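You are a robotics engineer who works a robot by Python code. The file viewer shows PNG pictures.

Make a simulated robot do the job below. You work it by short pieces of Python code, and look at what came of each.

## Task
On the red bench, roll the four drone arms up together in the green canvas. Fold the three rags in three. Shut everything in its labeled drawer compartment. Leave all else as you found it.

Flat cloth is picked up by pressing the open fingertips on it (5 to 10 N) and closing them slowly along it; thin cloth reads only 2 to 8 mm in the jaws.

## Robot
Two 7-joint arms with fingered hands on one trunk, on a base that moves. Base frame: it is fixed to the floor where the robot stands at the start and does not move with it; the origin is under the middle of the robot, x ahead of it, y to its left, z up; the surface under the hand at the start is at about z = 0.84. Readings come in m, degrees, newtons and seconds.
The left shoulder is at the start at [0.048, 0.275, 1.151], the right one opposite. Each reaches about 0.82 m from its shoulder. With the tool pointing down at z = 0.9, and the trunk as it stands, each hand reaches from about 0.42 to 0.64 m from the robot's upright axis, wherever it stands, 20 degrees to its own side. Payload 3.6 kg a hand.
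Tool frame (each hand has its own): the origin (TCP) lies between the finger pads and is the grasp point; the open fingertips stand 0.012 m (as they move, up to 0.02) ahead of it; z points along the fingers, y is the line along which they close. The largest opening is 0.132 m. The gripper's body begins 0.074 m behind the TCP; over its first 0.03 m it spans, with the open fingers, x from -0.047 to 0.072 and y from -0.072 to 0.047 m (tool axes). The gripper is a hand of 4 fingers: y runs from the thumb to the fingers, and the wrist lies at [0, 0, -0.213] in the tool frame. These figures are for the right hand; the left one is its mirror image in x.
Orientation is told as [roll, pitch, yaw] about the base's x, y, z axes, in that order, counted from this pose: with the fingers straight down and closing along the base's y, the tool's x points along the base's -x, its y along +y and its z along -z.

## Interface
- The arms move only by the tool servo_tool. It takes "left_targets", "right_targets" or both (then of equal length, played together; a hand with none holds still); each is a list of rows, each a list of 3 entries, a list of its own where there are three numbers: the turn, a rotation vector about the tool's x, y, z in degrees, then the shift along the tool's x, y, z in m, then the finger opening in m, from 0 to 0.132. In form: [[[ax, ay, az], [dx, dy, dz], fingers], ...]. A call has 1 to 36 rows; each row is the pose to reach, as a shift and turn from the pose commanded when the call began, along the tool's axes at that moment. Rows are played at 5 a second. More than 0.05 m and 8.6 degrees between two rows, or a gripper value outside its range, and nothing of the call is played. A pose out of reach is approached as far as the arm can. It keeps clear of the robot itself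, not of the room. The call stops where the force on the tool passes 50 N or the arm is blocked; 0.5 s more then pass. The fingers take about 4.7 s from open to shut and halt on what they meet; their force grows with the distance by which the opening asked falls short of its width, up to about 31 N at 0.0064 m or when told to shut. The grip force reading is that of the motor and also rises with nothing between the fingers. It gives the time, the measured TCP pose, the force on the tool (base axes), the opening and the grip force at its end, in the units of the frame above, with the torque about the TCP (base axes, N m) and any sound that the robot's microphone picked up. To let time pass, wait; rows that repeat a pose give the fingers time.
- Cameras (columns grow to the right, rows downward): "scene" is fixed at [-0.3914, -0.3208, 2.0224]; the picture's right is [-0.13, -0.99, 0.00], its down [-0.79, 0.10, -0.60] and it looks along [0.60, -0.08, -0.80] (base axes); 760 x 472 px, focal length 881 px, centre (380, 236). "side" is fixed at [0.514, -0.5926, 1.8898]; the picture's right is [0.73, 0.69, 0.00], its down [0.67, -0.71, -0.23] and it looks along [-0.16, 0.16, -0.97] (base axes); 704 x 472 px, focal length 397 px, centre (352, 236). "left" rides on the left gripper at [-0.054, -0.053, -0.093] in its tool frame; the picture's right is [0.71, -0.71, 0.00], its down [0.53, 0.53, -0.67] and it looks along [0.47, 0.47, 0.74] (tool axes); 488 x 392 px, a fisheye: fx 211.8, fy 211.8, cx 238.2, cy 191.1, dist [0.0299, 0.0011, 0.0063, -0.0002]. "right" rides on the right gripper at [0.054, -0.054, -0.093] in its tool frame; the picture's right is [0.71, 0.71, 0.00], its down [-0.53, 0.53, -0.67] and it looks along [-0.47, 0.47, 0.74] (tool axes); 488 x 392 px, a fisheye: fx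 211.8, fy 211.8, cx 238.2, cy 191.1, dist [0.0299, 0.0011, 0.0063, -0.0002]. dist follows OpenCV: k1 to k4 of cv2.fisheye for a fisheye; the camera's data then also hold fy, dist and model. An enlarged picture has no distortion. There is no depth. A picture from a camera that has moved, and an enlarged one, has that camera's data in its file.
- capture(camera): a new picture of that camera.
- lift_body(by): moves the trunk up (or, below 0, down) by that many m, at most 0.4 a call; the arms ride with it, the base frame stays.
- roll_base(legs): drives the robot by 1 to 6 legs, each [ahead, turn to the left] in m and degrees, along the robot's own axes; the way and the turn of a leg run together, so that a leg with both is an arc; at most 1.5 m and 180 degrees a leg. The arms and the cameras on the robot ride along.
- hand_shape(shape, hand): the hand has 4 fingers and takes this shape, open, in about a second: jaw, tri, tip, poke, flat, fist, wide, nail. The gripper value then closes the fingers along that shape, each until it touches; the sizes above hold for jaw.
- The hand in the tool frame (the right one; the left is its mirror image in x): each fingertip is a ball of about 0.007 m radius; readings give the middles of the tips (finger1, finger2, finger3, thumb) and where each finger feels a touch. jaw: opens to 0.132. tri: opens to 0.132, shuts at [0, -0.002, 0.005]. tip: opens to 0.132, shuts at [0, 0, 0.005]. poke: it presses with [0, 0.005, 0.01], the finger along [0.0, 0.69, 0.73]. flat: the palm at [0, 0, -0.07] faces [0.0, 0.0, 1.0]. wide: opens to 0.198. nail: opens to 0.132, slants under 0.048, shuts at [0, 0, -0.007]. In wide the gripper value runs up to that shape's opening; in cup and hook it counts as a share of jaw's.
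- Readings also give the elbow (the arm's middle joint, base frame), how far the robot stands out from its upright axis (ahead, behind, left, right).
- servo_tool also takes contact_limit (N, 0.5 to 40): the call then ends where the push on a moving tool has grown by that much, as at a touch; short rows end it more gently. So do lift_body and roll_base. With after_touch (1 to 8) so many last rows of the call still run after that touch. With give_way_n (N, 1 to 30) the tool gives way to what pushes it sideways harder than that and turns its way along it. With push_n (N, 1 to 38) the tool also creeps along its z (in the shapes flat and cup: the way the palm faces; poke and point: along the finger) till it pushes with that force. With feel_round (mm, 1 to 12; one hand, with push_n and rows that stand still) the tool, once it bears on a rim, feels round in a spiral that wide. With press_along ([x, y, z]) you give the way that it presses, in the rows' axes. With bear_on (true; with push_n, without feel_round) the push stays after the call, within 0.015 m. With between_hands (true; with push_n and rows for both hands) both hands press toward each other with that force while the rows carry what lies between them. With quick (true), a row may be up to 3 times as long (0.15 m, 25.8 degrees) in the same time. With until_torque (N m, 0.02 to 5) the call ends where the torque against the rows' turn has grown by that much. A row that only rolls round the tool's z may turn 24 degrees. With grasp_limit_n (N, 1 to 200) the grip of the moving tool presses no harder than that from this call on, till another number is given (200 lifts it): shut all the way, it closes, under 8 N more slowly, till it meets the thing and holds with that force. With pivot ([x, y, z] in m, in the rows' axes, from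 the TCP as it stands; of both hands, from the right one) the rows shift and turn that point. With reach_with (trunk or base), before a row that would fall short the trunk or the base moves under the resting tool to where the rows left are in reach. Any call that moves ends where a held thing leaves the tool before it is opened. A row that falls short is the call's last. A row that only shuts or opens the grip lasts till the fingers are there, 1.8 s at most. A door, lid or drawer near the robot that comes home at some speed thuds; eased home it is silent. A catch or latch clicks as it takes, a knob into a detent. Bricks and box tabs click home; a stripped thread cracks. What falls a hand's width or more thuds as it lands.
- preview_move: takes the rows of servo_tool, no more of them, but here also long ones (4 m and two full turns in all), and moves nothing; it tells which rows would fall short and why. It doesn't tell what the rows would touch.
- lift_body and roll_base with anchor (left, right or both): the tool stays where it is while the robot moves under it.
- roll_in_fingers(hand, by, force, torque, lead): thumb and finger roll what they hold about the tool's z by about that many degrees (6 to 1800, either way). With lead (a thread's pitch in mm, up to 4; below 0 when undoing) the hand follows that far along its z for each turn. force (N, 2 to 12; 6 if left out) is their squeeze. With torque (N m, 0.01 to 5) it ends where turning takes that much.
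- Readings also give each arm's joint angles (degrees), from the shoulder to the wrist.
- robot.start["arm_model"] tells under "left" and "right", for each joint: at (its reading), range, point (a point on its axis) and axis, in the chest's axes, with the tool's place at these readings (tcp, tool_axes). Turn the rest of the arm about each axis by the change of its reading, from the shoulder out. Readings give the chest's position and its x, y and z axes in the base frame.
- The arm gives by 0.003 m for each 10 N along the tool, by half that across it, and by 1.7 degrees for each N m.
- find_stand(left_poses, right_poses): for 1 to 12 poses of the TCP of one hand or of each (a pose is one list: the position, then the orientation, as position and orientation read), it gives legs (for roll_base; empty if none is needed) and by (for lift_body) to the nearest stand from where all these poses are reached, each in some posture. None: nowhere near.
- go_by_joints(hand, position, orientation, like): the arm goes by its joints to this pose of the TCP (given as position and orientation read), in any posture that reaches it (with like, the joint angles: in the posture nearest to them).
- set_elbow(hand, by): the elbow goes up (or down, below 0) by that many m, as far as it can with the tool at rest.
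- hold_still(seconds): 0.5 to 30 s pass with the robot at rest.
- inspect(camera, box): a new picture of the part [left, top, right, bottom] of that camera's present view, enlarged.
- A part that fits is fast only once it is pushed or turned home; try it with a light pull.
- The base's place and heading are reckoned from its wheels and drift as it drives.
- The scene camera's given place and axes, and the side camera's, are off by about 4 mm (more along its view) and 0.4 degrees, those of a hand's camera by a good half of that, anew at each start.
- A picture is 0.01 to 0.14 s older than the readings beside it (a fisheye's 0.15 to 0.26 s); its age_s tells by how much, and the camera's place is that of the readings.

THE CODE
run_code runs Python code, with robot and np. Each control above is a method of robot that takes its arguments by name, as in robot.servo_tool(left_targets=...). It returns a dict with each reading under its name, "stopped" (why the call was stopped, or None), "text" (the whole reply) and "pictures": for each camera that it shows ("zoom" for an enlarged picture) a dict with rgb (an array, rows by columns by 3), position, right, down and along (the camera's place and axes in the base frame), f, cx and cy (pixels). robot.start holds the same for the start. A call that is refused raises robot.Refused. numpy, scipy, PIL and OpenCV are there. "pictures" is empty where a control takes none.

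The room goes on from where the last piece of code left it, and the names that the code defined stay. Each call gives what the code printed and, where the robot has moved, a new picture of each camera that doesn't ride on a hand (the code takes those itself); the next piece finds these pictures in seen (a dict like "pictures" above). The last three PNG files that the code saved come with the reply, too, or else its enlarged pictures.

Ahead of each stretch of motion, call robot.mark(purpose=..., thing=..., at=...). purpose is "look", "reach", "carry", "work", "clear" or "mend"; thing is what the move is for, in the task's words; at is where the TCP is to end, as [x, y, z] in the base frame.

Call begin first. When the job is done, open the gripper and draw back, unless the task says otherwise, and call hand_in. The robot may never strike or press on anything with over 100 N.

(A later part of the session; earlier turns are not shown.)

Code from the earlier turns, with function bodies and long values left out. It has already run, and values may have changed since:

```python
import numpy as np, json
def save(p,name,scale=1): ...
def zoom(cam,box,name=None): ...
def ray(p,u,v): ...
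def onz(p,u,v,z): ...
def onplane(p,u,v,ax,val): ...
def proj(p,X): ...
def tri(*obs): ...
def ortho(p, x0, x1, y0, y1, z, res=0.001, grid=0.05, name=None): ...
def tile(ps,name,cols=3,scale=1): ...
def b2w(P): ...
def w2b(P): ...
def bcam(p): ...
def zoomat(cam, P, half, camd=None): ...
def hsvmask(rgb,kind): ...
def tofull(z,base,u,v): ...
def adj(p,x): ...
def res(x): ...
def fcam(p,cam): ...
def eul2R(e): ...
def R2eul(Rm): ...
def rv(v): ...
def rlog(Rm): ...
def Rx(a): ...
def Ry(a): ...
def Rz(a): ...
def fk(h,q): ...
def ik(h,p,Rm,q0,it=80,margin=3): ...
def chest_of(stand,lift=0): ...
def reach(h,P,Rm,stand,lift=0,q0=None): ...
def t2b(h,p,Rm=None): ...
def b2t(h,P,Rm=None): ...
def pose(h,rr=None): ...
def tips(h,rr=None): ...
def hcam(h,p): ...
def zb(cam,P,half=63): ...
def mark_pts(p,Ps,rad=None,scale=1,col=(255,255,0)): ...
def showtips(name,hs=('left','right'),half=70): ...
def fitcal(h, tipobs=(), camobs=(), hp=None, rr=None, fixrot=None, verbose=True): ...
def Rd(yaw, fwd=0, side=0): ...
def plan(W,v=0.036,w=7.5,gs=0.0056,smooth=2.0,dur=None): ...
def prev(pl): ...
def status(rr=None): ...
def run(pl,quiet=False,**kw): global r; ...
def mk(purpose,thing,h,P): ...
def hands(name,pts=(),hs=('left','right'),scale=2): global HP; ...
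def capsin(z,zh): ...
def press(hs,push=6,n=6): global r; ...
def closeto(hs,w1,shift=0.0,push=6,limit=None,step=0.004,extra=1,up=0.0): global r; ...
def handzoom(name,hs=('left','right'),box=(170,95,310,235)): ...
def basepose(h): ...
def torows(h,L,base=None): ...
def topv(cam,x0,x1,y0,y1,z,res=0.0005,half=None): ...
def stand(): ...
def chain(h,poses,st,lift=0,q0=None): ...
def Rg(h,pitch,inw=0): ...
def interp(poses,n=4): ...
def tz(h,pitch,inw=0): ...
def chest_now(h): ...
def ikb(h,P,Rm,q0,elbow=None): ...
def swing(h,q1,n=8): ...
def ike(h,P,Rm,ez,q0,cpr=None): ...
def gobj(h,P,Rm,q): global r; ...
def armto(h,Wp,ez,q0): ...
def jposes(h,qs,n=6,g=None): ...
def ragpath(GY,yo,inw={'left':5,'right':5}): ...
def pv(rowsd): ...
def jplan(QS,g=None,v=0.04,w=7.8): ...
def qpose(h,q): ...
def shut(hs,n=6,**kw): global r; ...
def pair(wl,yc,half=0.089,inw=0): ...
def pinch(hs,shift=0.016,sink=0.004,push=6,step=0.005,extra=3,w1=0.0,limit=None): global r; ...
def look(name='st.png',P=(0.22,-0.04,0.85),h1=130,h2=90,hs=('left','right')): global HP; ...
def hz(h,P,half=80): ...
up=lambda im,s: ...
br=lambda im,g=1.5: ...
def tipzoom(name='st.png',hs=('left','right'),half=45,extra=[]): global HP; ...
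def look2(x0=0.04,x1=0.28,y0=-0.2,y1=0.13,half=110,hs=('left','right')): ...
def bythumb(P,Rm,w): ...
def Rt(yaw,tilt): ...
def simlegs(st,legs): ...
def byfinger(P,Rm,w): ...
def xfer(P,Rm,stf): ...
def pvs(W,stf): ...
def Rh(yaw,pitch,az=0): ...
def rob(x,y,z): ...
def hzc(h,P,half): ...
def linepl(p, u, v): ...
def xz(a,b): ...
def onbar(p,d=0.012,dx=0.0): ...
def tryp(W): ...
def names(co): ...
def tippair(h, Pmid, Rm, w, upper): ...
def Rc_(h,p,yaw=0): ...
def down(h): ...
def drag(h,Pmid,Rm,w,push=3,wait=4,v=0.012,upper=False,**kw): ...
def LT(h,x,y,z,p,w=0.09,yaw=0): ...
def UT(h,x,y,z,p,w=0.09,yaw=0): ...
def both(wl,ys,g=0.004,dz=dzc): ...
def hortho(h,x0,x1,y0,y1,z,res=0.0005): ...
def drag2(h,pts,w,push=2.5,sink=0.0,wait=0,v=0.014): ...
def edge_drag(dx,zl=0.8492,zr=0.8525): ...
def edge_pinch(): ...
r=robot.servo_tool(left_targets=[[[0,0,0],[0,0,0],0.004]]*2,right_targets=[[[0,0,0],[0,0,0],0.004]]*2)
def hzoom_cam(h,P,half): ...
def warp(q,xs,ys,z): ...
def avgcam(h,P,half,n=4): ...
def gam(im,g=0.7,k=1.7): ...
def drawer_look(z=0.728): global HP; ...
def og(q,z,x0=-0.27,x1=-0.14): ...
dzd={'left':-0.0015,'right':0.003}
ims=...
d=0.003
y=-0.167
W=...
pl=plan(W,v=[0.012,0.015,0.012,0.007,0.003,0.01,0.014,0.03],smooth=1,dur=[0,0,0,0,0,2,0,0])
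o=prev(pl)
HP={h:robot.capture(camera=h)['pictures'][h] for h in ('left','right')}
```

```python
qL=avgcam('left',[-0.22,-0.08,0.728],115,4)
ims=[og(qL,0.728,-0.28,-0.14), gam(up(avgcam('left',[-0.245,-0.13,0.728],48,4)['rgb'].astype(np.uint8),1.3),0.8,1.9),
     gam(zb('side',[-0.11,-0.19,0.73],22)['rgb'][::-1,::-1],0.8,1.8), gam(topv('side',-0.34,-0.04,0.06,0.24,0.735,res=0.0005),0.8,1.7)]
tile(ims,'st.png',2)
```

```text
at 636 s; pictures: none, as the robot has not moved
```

View /workdir/runs/start0/st.png

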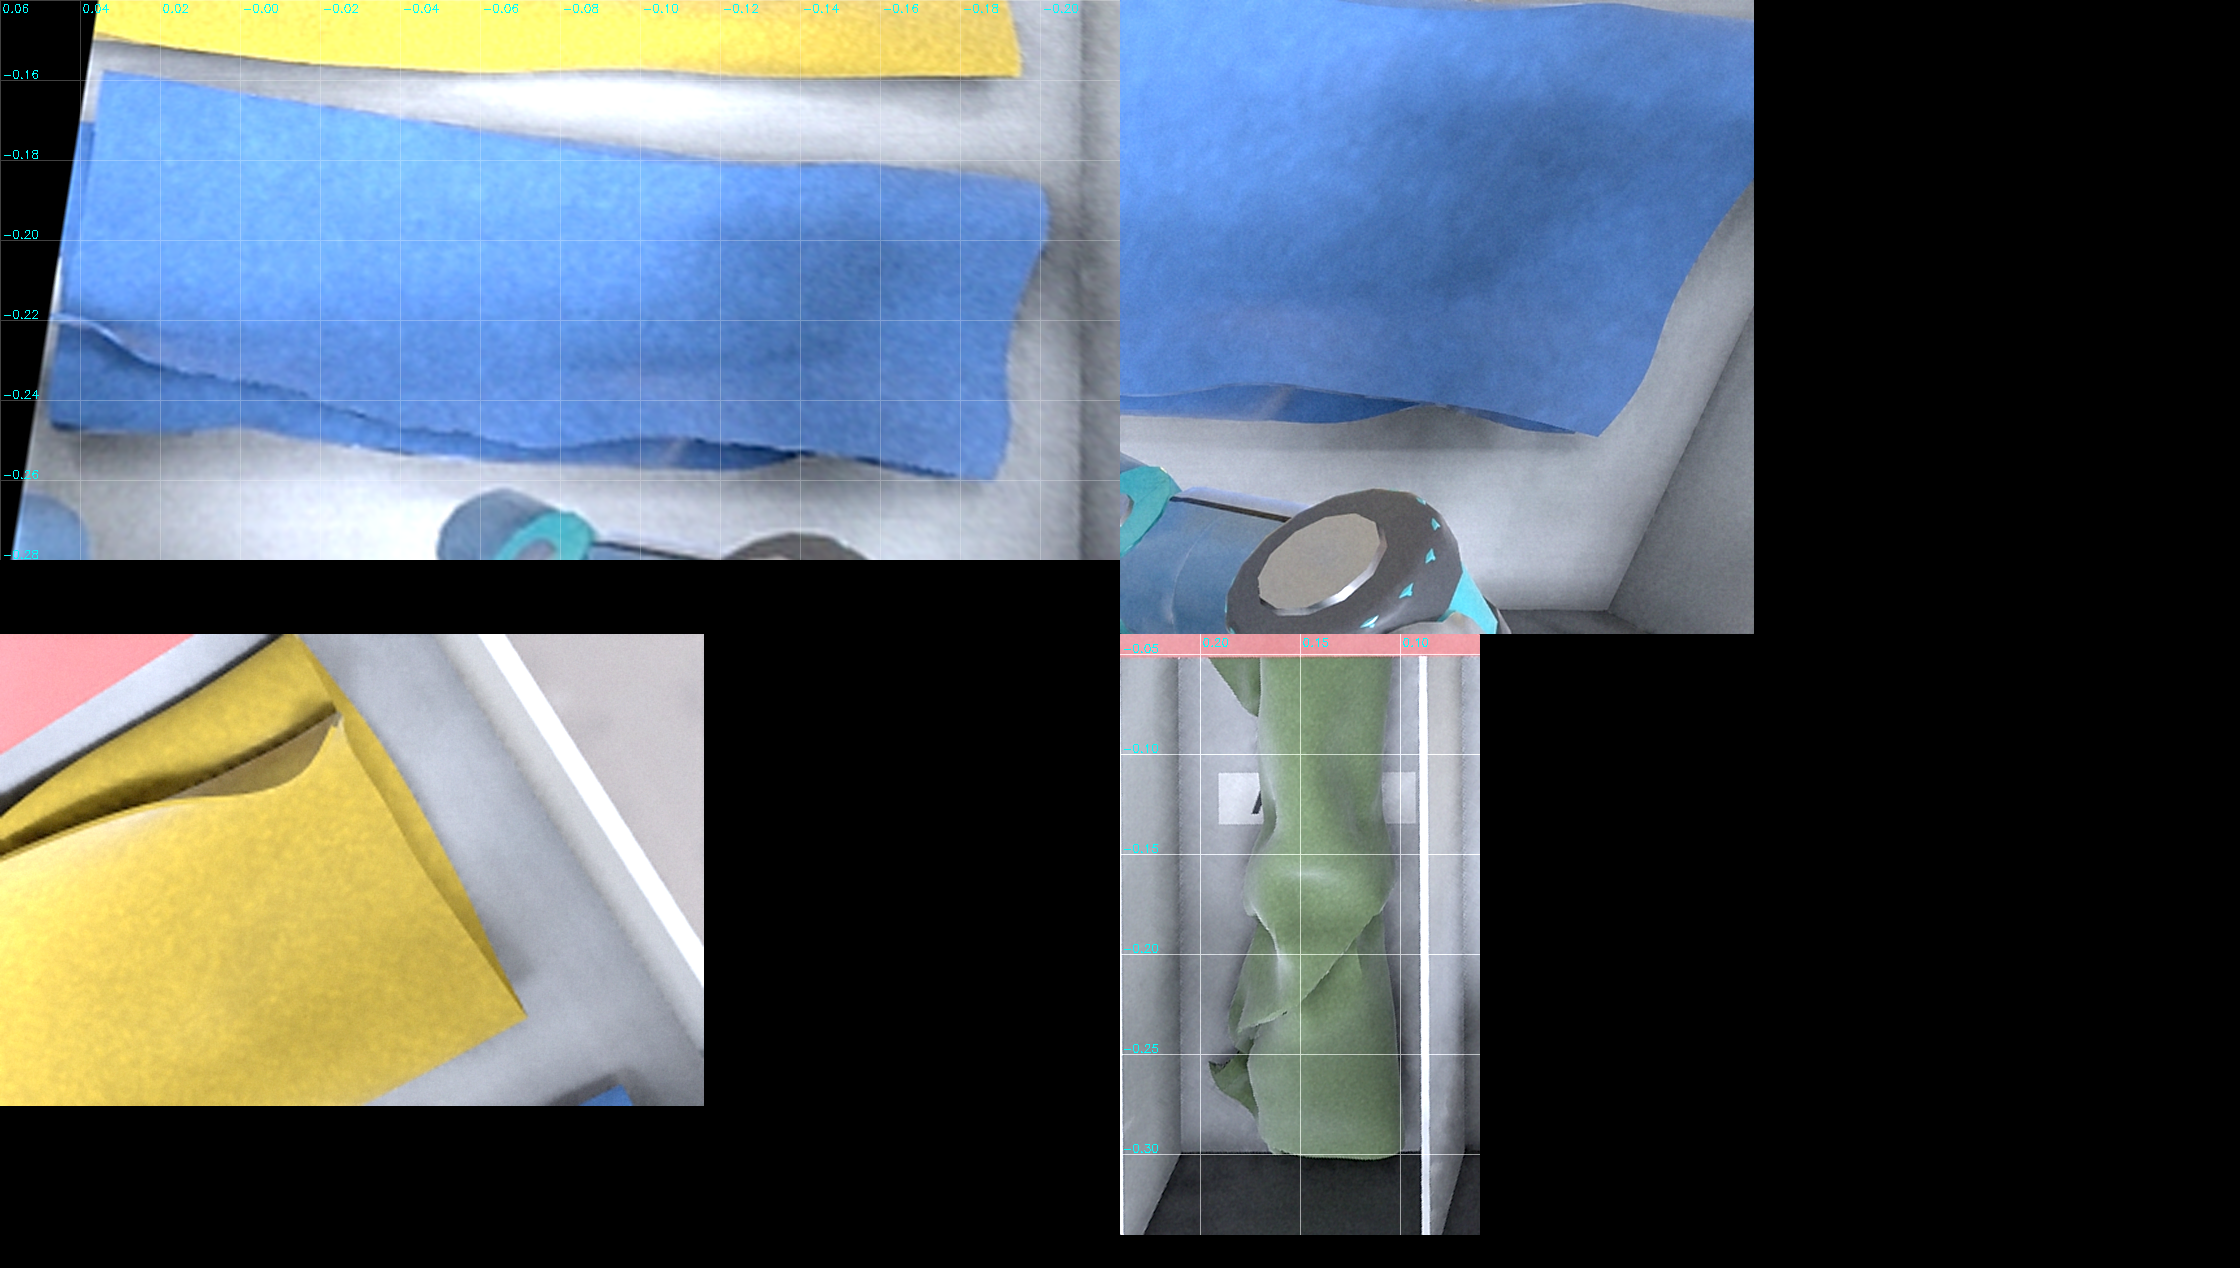

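```python
y=-0.010
W={'left':[LT('left',-0.328,y,0.838,11,0.088),LT('left',-0.343,y,0.826,11,0.10),LT('left',-0.341,y,0.799,12,0.10),LT('left',-0.330,y,0.798,14,0.10),LT('left',-0.305,y,0.798,18,0.10),LT('left',-0.10,y,0.798,60,0.10),LT('left',-0.045,y,0.798,62,0.10)],
   'right':[([-0.245,-0.19,0.885],Rc_('right',4),0.06),([-0.235,-0.23,0.91],Rc_('right',8),0.07),([-0.225,-0.28,0.93],Rc_('right',12),0.08),([-0.22,-0.32,0.94],Rc_('right',15),0.09),([-0.22,-0.34,0.945],Rc_('right',16),0.10),(None,None,None),(None,None,None)]}
pl=plan(W,v=[0.02,0.02,0.018,0.018,0.010,0.018,0.012],smooth=1.5,dur=[0,0,0,3,3,0,0]); o=prev(pl)
if 'every row is in reach' in o['text']:
    mk('work','drawer','left',LT('left',-0.007,y,0.798,62,0.10)[0]); run(pl)
print(tips('left').round(4))
HP={h:robot.capture(camera=h)['pictures'][h] for h in ('left','right')}
tile([gam(up(HP[h]['rgb'],1.6),0.8,1.4) for h in HP]+[gam(topv('side',-0.16,0.08,-0.28,0.26,0.81),0.8,1.4)],'st.png',2)
```

```text
32 rows: right hand would fall short: row 15, 16, 17, 18, 19, 20, 21, 22, 23, 24, 25, 26, 27, 28, 29, 30, 31, 32 (row 15: joint 3, 4 at its end (1 is at the shoulder); short by 0.007 m and 1.0 degrees; another posture of the arm reaches the last pose; with reach_with the robot looks for a place from which the rows are in reach)
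left fingertips at the last pose, as now bent (base frame): [[0.092, -0.358, 0.86], [0.068, -0.352, 0.81], [0.054, -0.406, 0.811], [0.08, -0.412, 0.86]]
right fingertips at the last pose, as now bent (base frame): [[-0.176, -0.683, 0.939], [-0.218, -0.673, 0.926], [-0.208, -0.629, 0.926], [-0.166, -0.639, 0.938]]
[[-0.2469  0.0165  0.8472]
 [-0.3016  0.0176  0.8367]
 [-0.301  -0.0375  0.8379]
 [-0.2464 -0.0385  0.8468]]
at 636 s; pictures: scene, side
```

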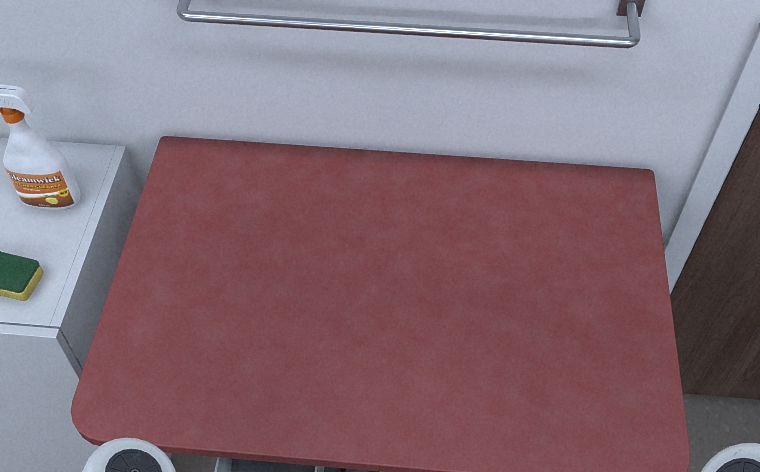

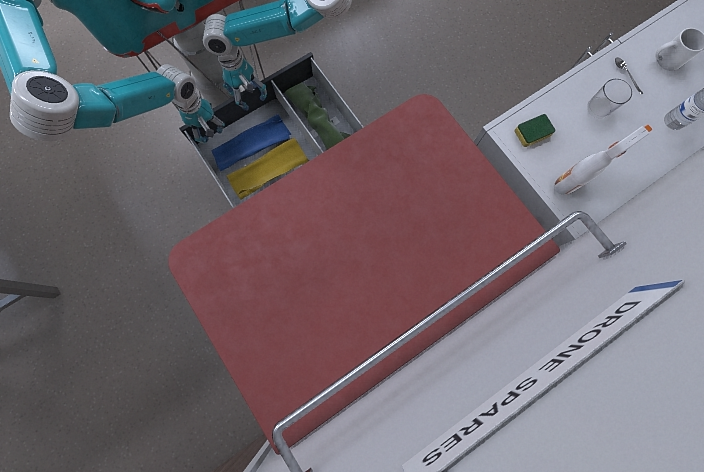

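```python
W['right']=[([-0.243,-0.185,0.87],Rc_('right',2),0.058),([-0.232,-0.21,0.885],Rc_('right',5),0.068),([-0.22,-0.235,0.895],Rc_('right',7),0.078),([-0.21,-0.25,0.90],Rc_('right',8),0.09),([-0.205,-0.26,0.90],Rc_('right',9),0.10),(None,None,None),(None,None,None)]
pl=plan(W,v=[0.02,0.02,0.018,0.018,0.010,0.018,0.012],smooth=1.5,dur=[0,0,0,3,3,0,0]); o=prev(pl)
if 'every row is in reach' in o['text']:
    mk('work','drawer','left',LT('left',-0.007,y,0.798,62,0.10)[0]); run(pl)
    print(tips('left').round(4)); print(r['text'][-300:])
    HP={h:robot.capture(camera=h)['pictures'][h] for h in ('left','right')}
    tile([gam(up(HP[h]['rgb'],1.6),0.8,1.4) for h in HP]+[gam(topv('side',-0.16,0.08,-0.28,0.26,0.81),0.8,1.4)],'st.png',2)
```

```text
31 rows: every row is in reach
left fingertips at the last pose, as now bent (base frame): [[0.092, -0.358, 0.86], [0.068, -0.352, 0.81], [0.054, -0.406, 0.811], [0.08, -0.412, 0.86]]
right fingertips at the last pose, as now bent (base frame): [[-0.143, -0.609, 0.891], [-0.186, -0.599, 0.883], [-0.176, -0.555, 0.883], [-0.132, -0.565, 0.89]]
t 642.7 stopped None {"left joints allow a turn about the tool's z of": [70.0, -290.0], "right joints allow a turn about the tool's z of": [330.0, -80.0]}
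  left [-0.0334 -0.0105  0.8362] [-52.8 -38.6  64.7] F [-4.2 -0.9 -2.2] w 0.0992 gf 0.1 q [78, 12, -118, 90, 12, -82, -90] el [-0.19  0.19  1.14] {'left_touch': [None, [-0.0037, 0.0592, 0.0122], [0.0591, -0.0038, 0.0108], None], "left joints allow a turn about the tool's z of": [70.0, -290.0]}
  right [-0.2052 -0.2602  0.9   ] [ -6.6   6.3 134.4] F [-0.6 -0.1  0. ] w 0.0992 gf 0.1 q [98, 51, -123, 133, 58, -51, -114] el [-0.22 -0.47  1.31] {"right joints allow a turn about the tool's z of": [330.0, -80.0]}
[[-0.0104  0.0288  0.8687]
 [-0.048   0.0291  0.7994]
 [-0.048  -0.0504  0.7994]
 [-0.0097 -0.0519  0.8689]]
out the tool's z of: [330.0, -80.0]
trunk travel left (down, up): [-0.496, 0.18]
robot x, y, heading: [-0.4299, -0.3056, -13.8]
stands out: [0.54, 0.26, 0.35, 0.49]
chest position: [-0.4272, -0.3044, 1.2187]
chest axes: [[0.9706, -0.2405, -0.0113], [0.2405, 0.9706, 0.0001], [0.011, -0.0028, 0.9999]]
at 643 s; pictures: scene, side
```

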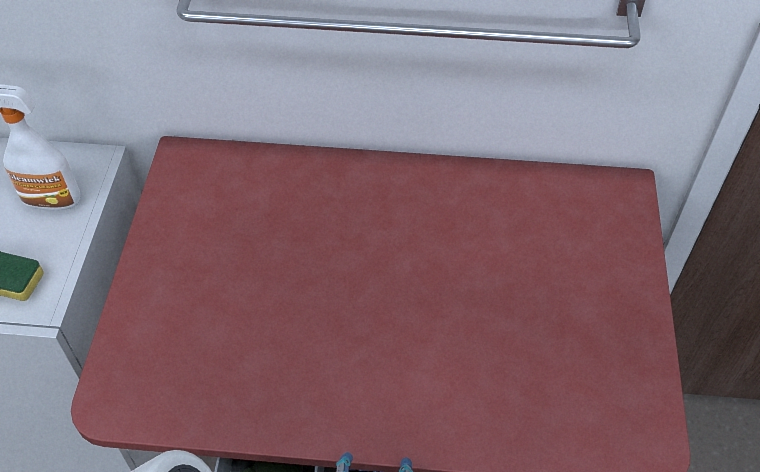

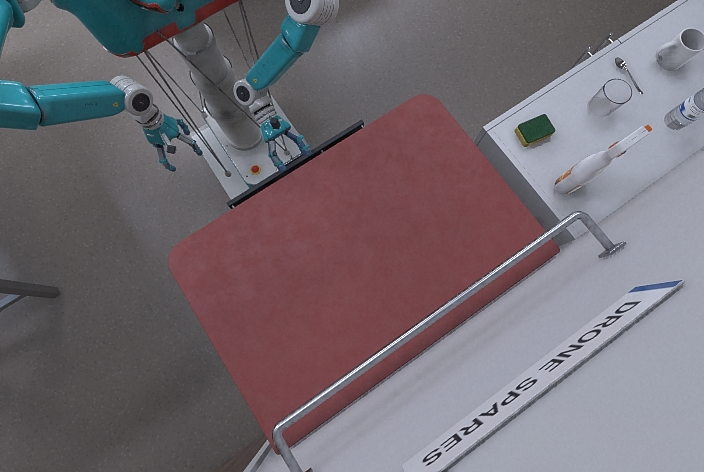

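```python
P_,R_=pose('left')
pl=plan({'left':[(P_+[0.052,0,-0.001],R_,0.10)]},v=0.0045,smooth=1); o=prev(pl)
if 'every row is in reach' in o['text']:
    run(pl,contact_limit=7)
    print(tips('left').round(4)); print([l for l in r['text'].split('\n') if 'sound' in l or 'stopped' in l or 'click' in l])
    HP={h:robot.capture(camera=h)['pictures'][h] for h in ('left','right')}
    tile([gam(up(HP[h]['rgb'],1.6),0.8,1.4) for h in HP]+[gam(topv('side',-0.12,0.08,-0.28,0.26,0.741),0.8,1.4)],'st.png',2)
```

```text
13 rows: every row is in reach
left fingertips at the last pose, as now bent (base frame): [[0.151, -0.36, 0.87], [0.115, -0.351, 0.8], [0.097, -0.428, 0.8], [0.133, -0.438, 0.871]]
t 645.9 stopped stopped in row 13 (left hand): the force on the tool changed by as much as was asked; the commanded pose now lies on the row's line, as far along as the tool got {"left joints allow a turn about the tool's z of": [80.0, -280.0], 'heard': 'thud', 'stopped in row 13 (left hand)': "the force on the tool changed by as much as was asked; the commanded pose now lies on the row's line, as far along as the tool got"}
  left [ 0.0125 -0.0114  0.835 ] [-52.4 -38.6  64.4] F [-4.6  0.2 -2.3] w 0.1003 gf 0.0 q [79, 12, -117, 81, 13, -73, -94] el [-0.19  0.19  1.14] {'left_touch': [None, [-0.0049, 0.06, 0.012], [0.0603, -0.0039, 0.0126], None], "left joints allow a turn about the tool's z of": [80.0, -280.0]}
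  right [-0.2053 -0.2601  0.9001] [ -6.6   6.3 134.4] F [-0.4 -0.3  0.2] w 0.0992 gf 0.0 q [98, 51, -123, 133, 58, -51, -114] el [-0.22 -0.47  1.31] {}
  ! left off target by 0.0061
[[ 0.0357  0.0278  0.8675]
 [-0.0023  0.0284  0.7969]
 [-0.0027 -0.0522  0.7975]
 [ 0.0363 -0.0529  0.8675]]
["stopped in row 13 (left hand): the force on the tool changed by as much as was asked; the commanded pose now lies on the row's line, as far along as the tool got"]
at 646 s; pictures: scene, side
```

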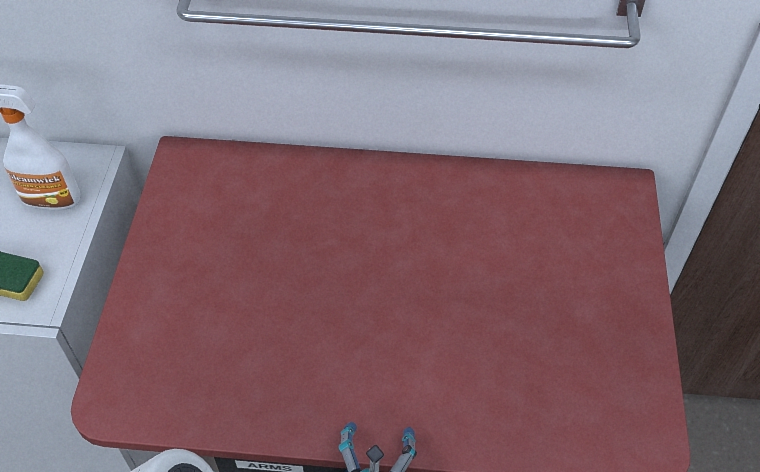

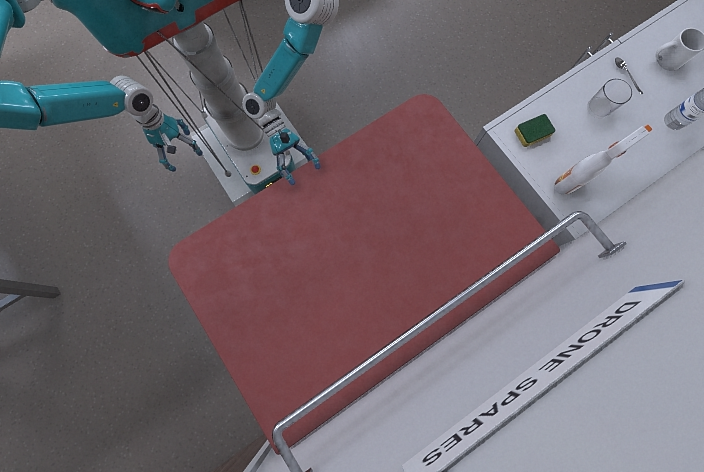

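```python
P_,R_=pose('left')
W={'left':[(P_+[-0.06,0,0.003],R_,0.10),([-0.13,0.03,0.865],Rc_('left',58),0.10)]}
pl=plan(W,v=0.025,smooth=1.5); o=prev(pl)
if 'every row is in reach' in o['text']:
    mk('clear','drawer','left',W['left'][-1][0]); run(pl)
HP={h:robot.capture(camera=h)['pictures'][h] for h in ('left','right')}
bar=[[-0.034,yy,0.741] for yy in (-0.067,-0.008,0.054)]+[[0.0,yy,0.815] for yy in (-0.15,0.0,0.15)]
tile([gam(mark_pts(hcam('left',HP['left']),bar,None,1.7),0.8,1.4),gam(up(HP['right']['rgb'],1.7),0.8,1.3),gam(up(hz('left',[0.0,0.0,0.79],110),1.5),0.8,1.6),gam(zb('scene',[0.0,0.12,0.80],70)['rgb'],0.8,1.3)],'final.png',2)
```

```text
8 rows: every row is in reach
left fingertips at the last pose, as now bent (base frame): [[0.017, -0.285, 0.897], [-0.023, -0.275, 0.829], [-0.042, -0.354, 0.829], [-0.001, -0.363, 0.898]]
t 647.9 stopped None {"left joints allow a turn about the tool's z of": [80.0, -330.0]}
  left [-0.1291  0.031   0.8642] [-49.3 -37.   62.6] F [-1.1 -0.3 -1.9] w 0.0995 gf 0.1 q [79, 18, -119, 116, 12, -98, -86] el [-0.19  0.23  1.15] {"left joints allow a turn about the tool's z of": [80.0, -330.0]}
  right [-0.205  -0.2601  0.8999] [ -6.6   6.3 134.4] F [-0.9 -0.2  0. ] w 0.0992 gf 0.1 q [98, 51, -123, 133, 58, -51, -114] el [-0.22 -0.47  1.31] {}
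at 648 s; pictures: scene, side, final.png
```

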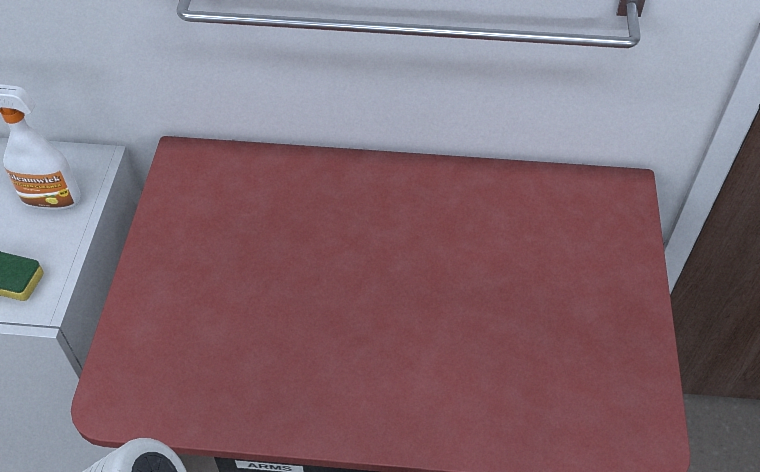

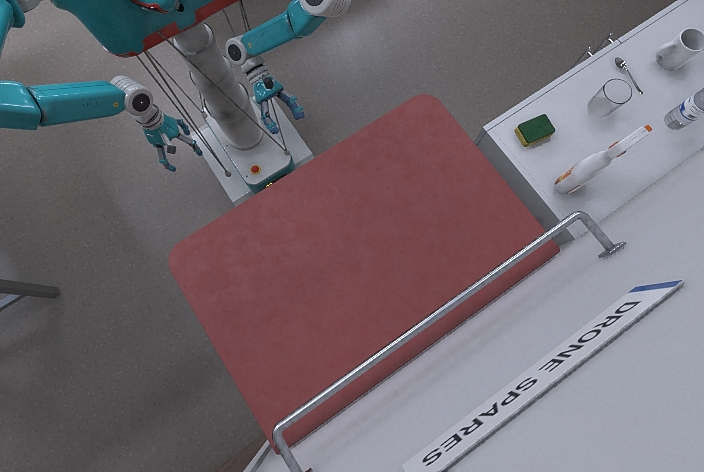

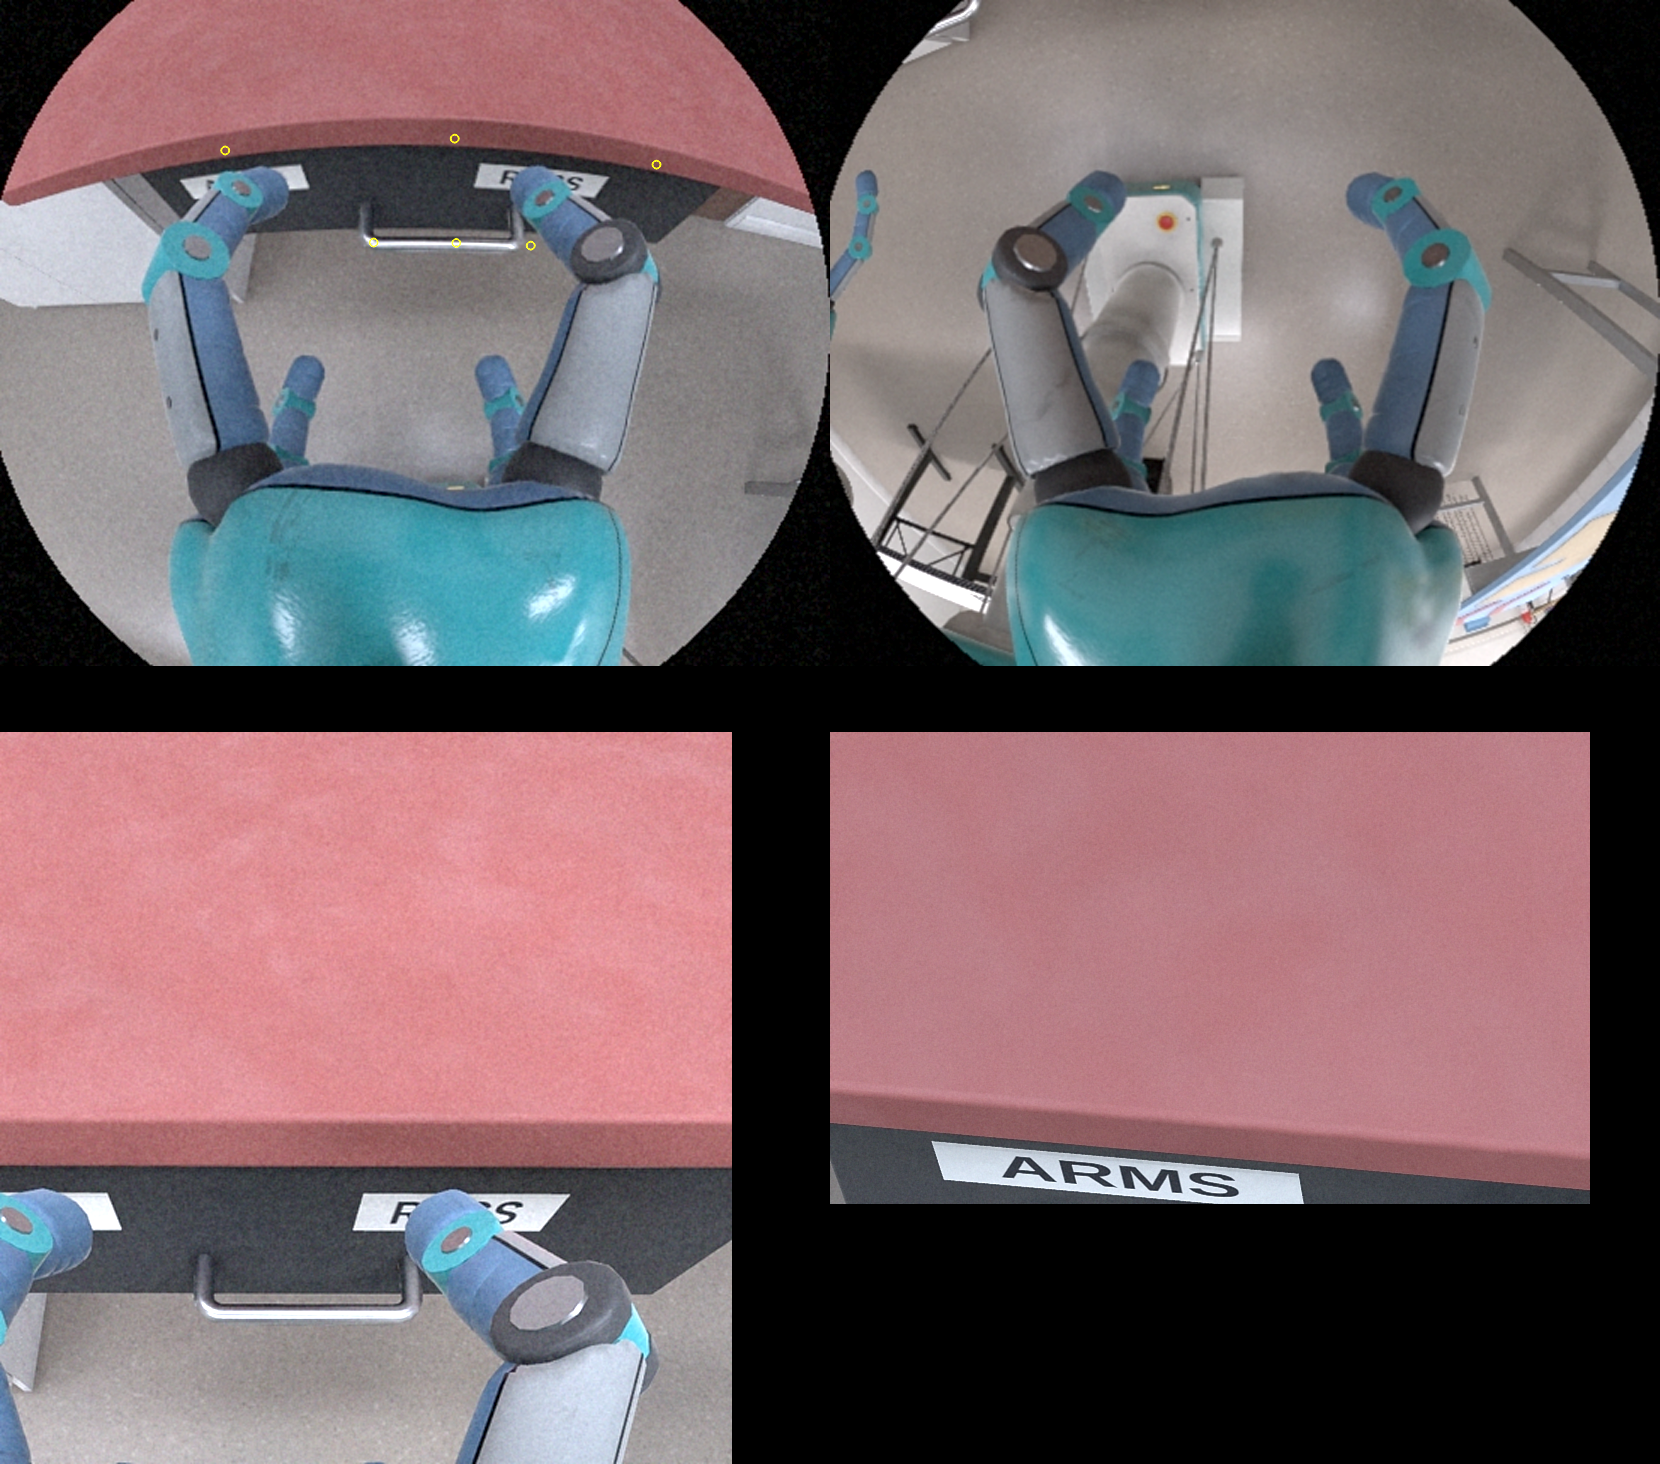

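```python
s0=robot.start['pictures']; c1={c:robot.capture(camera=c)['pictures'][c]['rgb'] for c in ('scene','side')}
a0=np.asarray(s0['scene']['rgb']); a1=np.asarray(c1['scene'])
tile([a0,a1,np.asarray(s0['side']['rgb']),np.asarray(c1['side']),up(np.ascontiguousarray(a0[440:472,200:350]),5),up(np.ascontiguousarray(a1[440:472,200:350]),5)],'cmp.png',2)
```

```text
at 648 s; pictures: cmp.png
```

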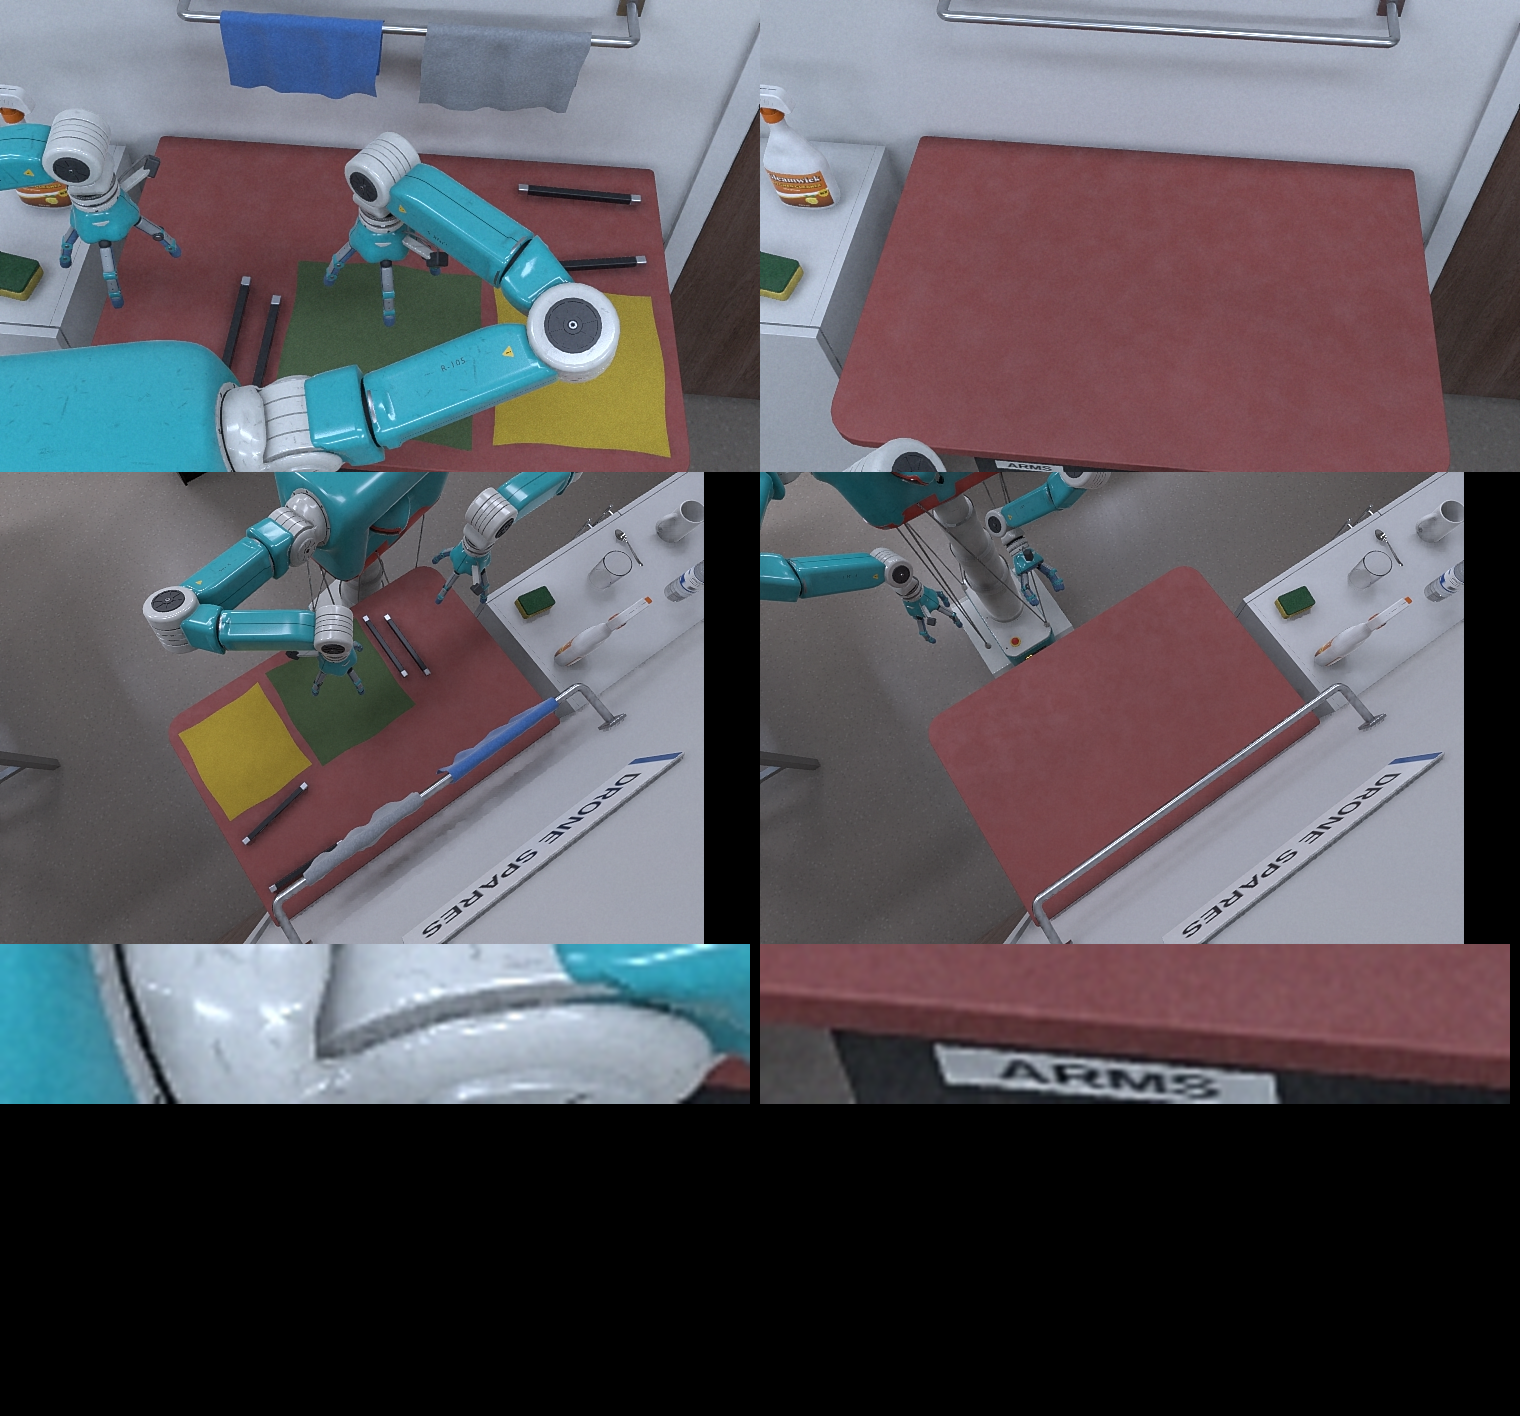

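Request:
hand_in()

```text
Handed in.
```

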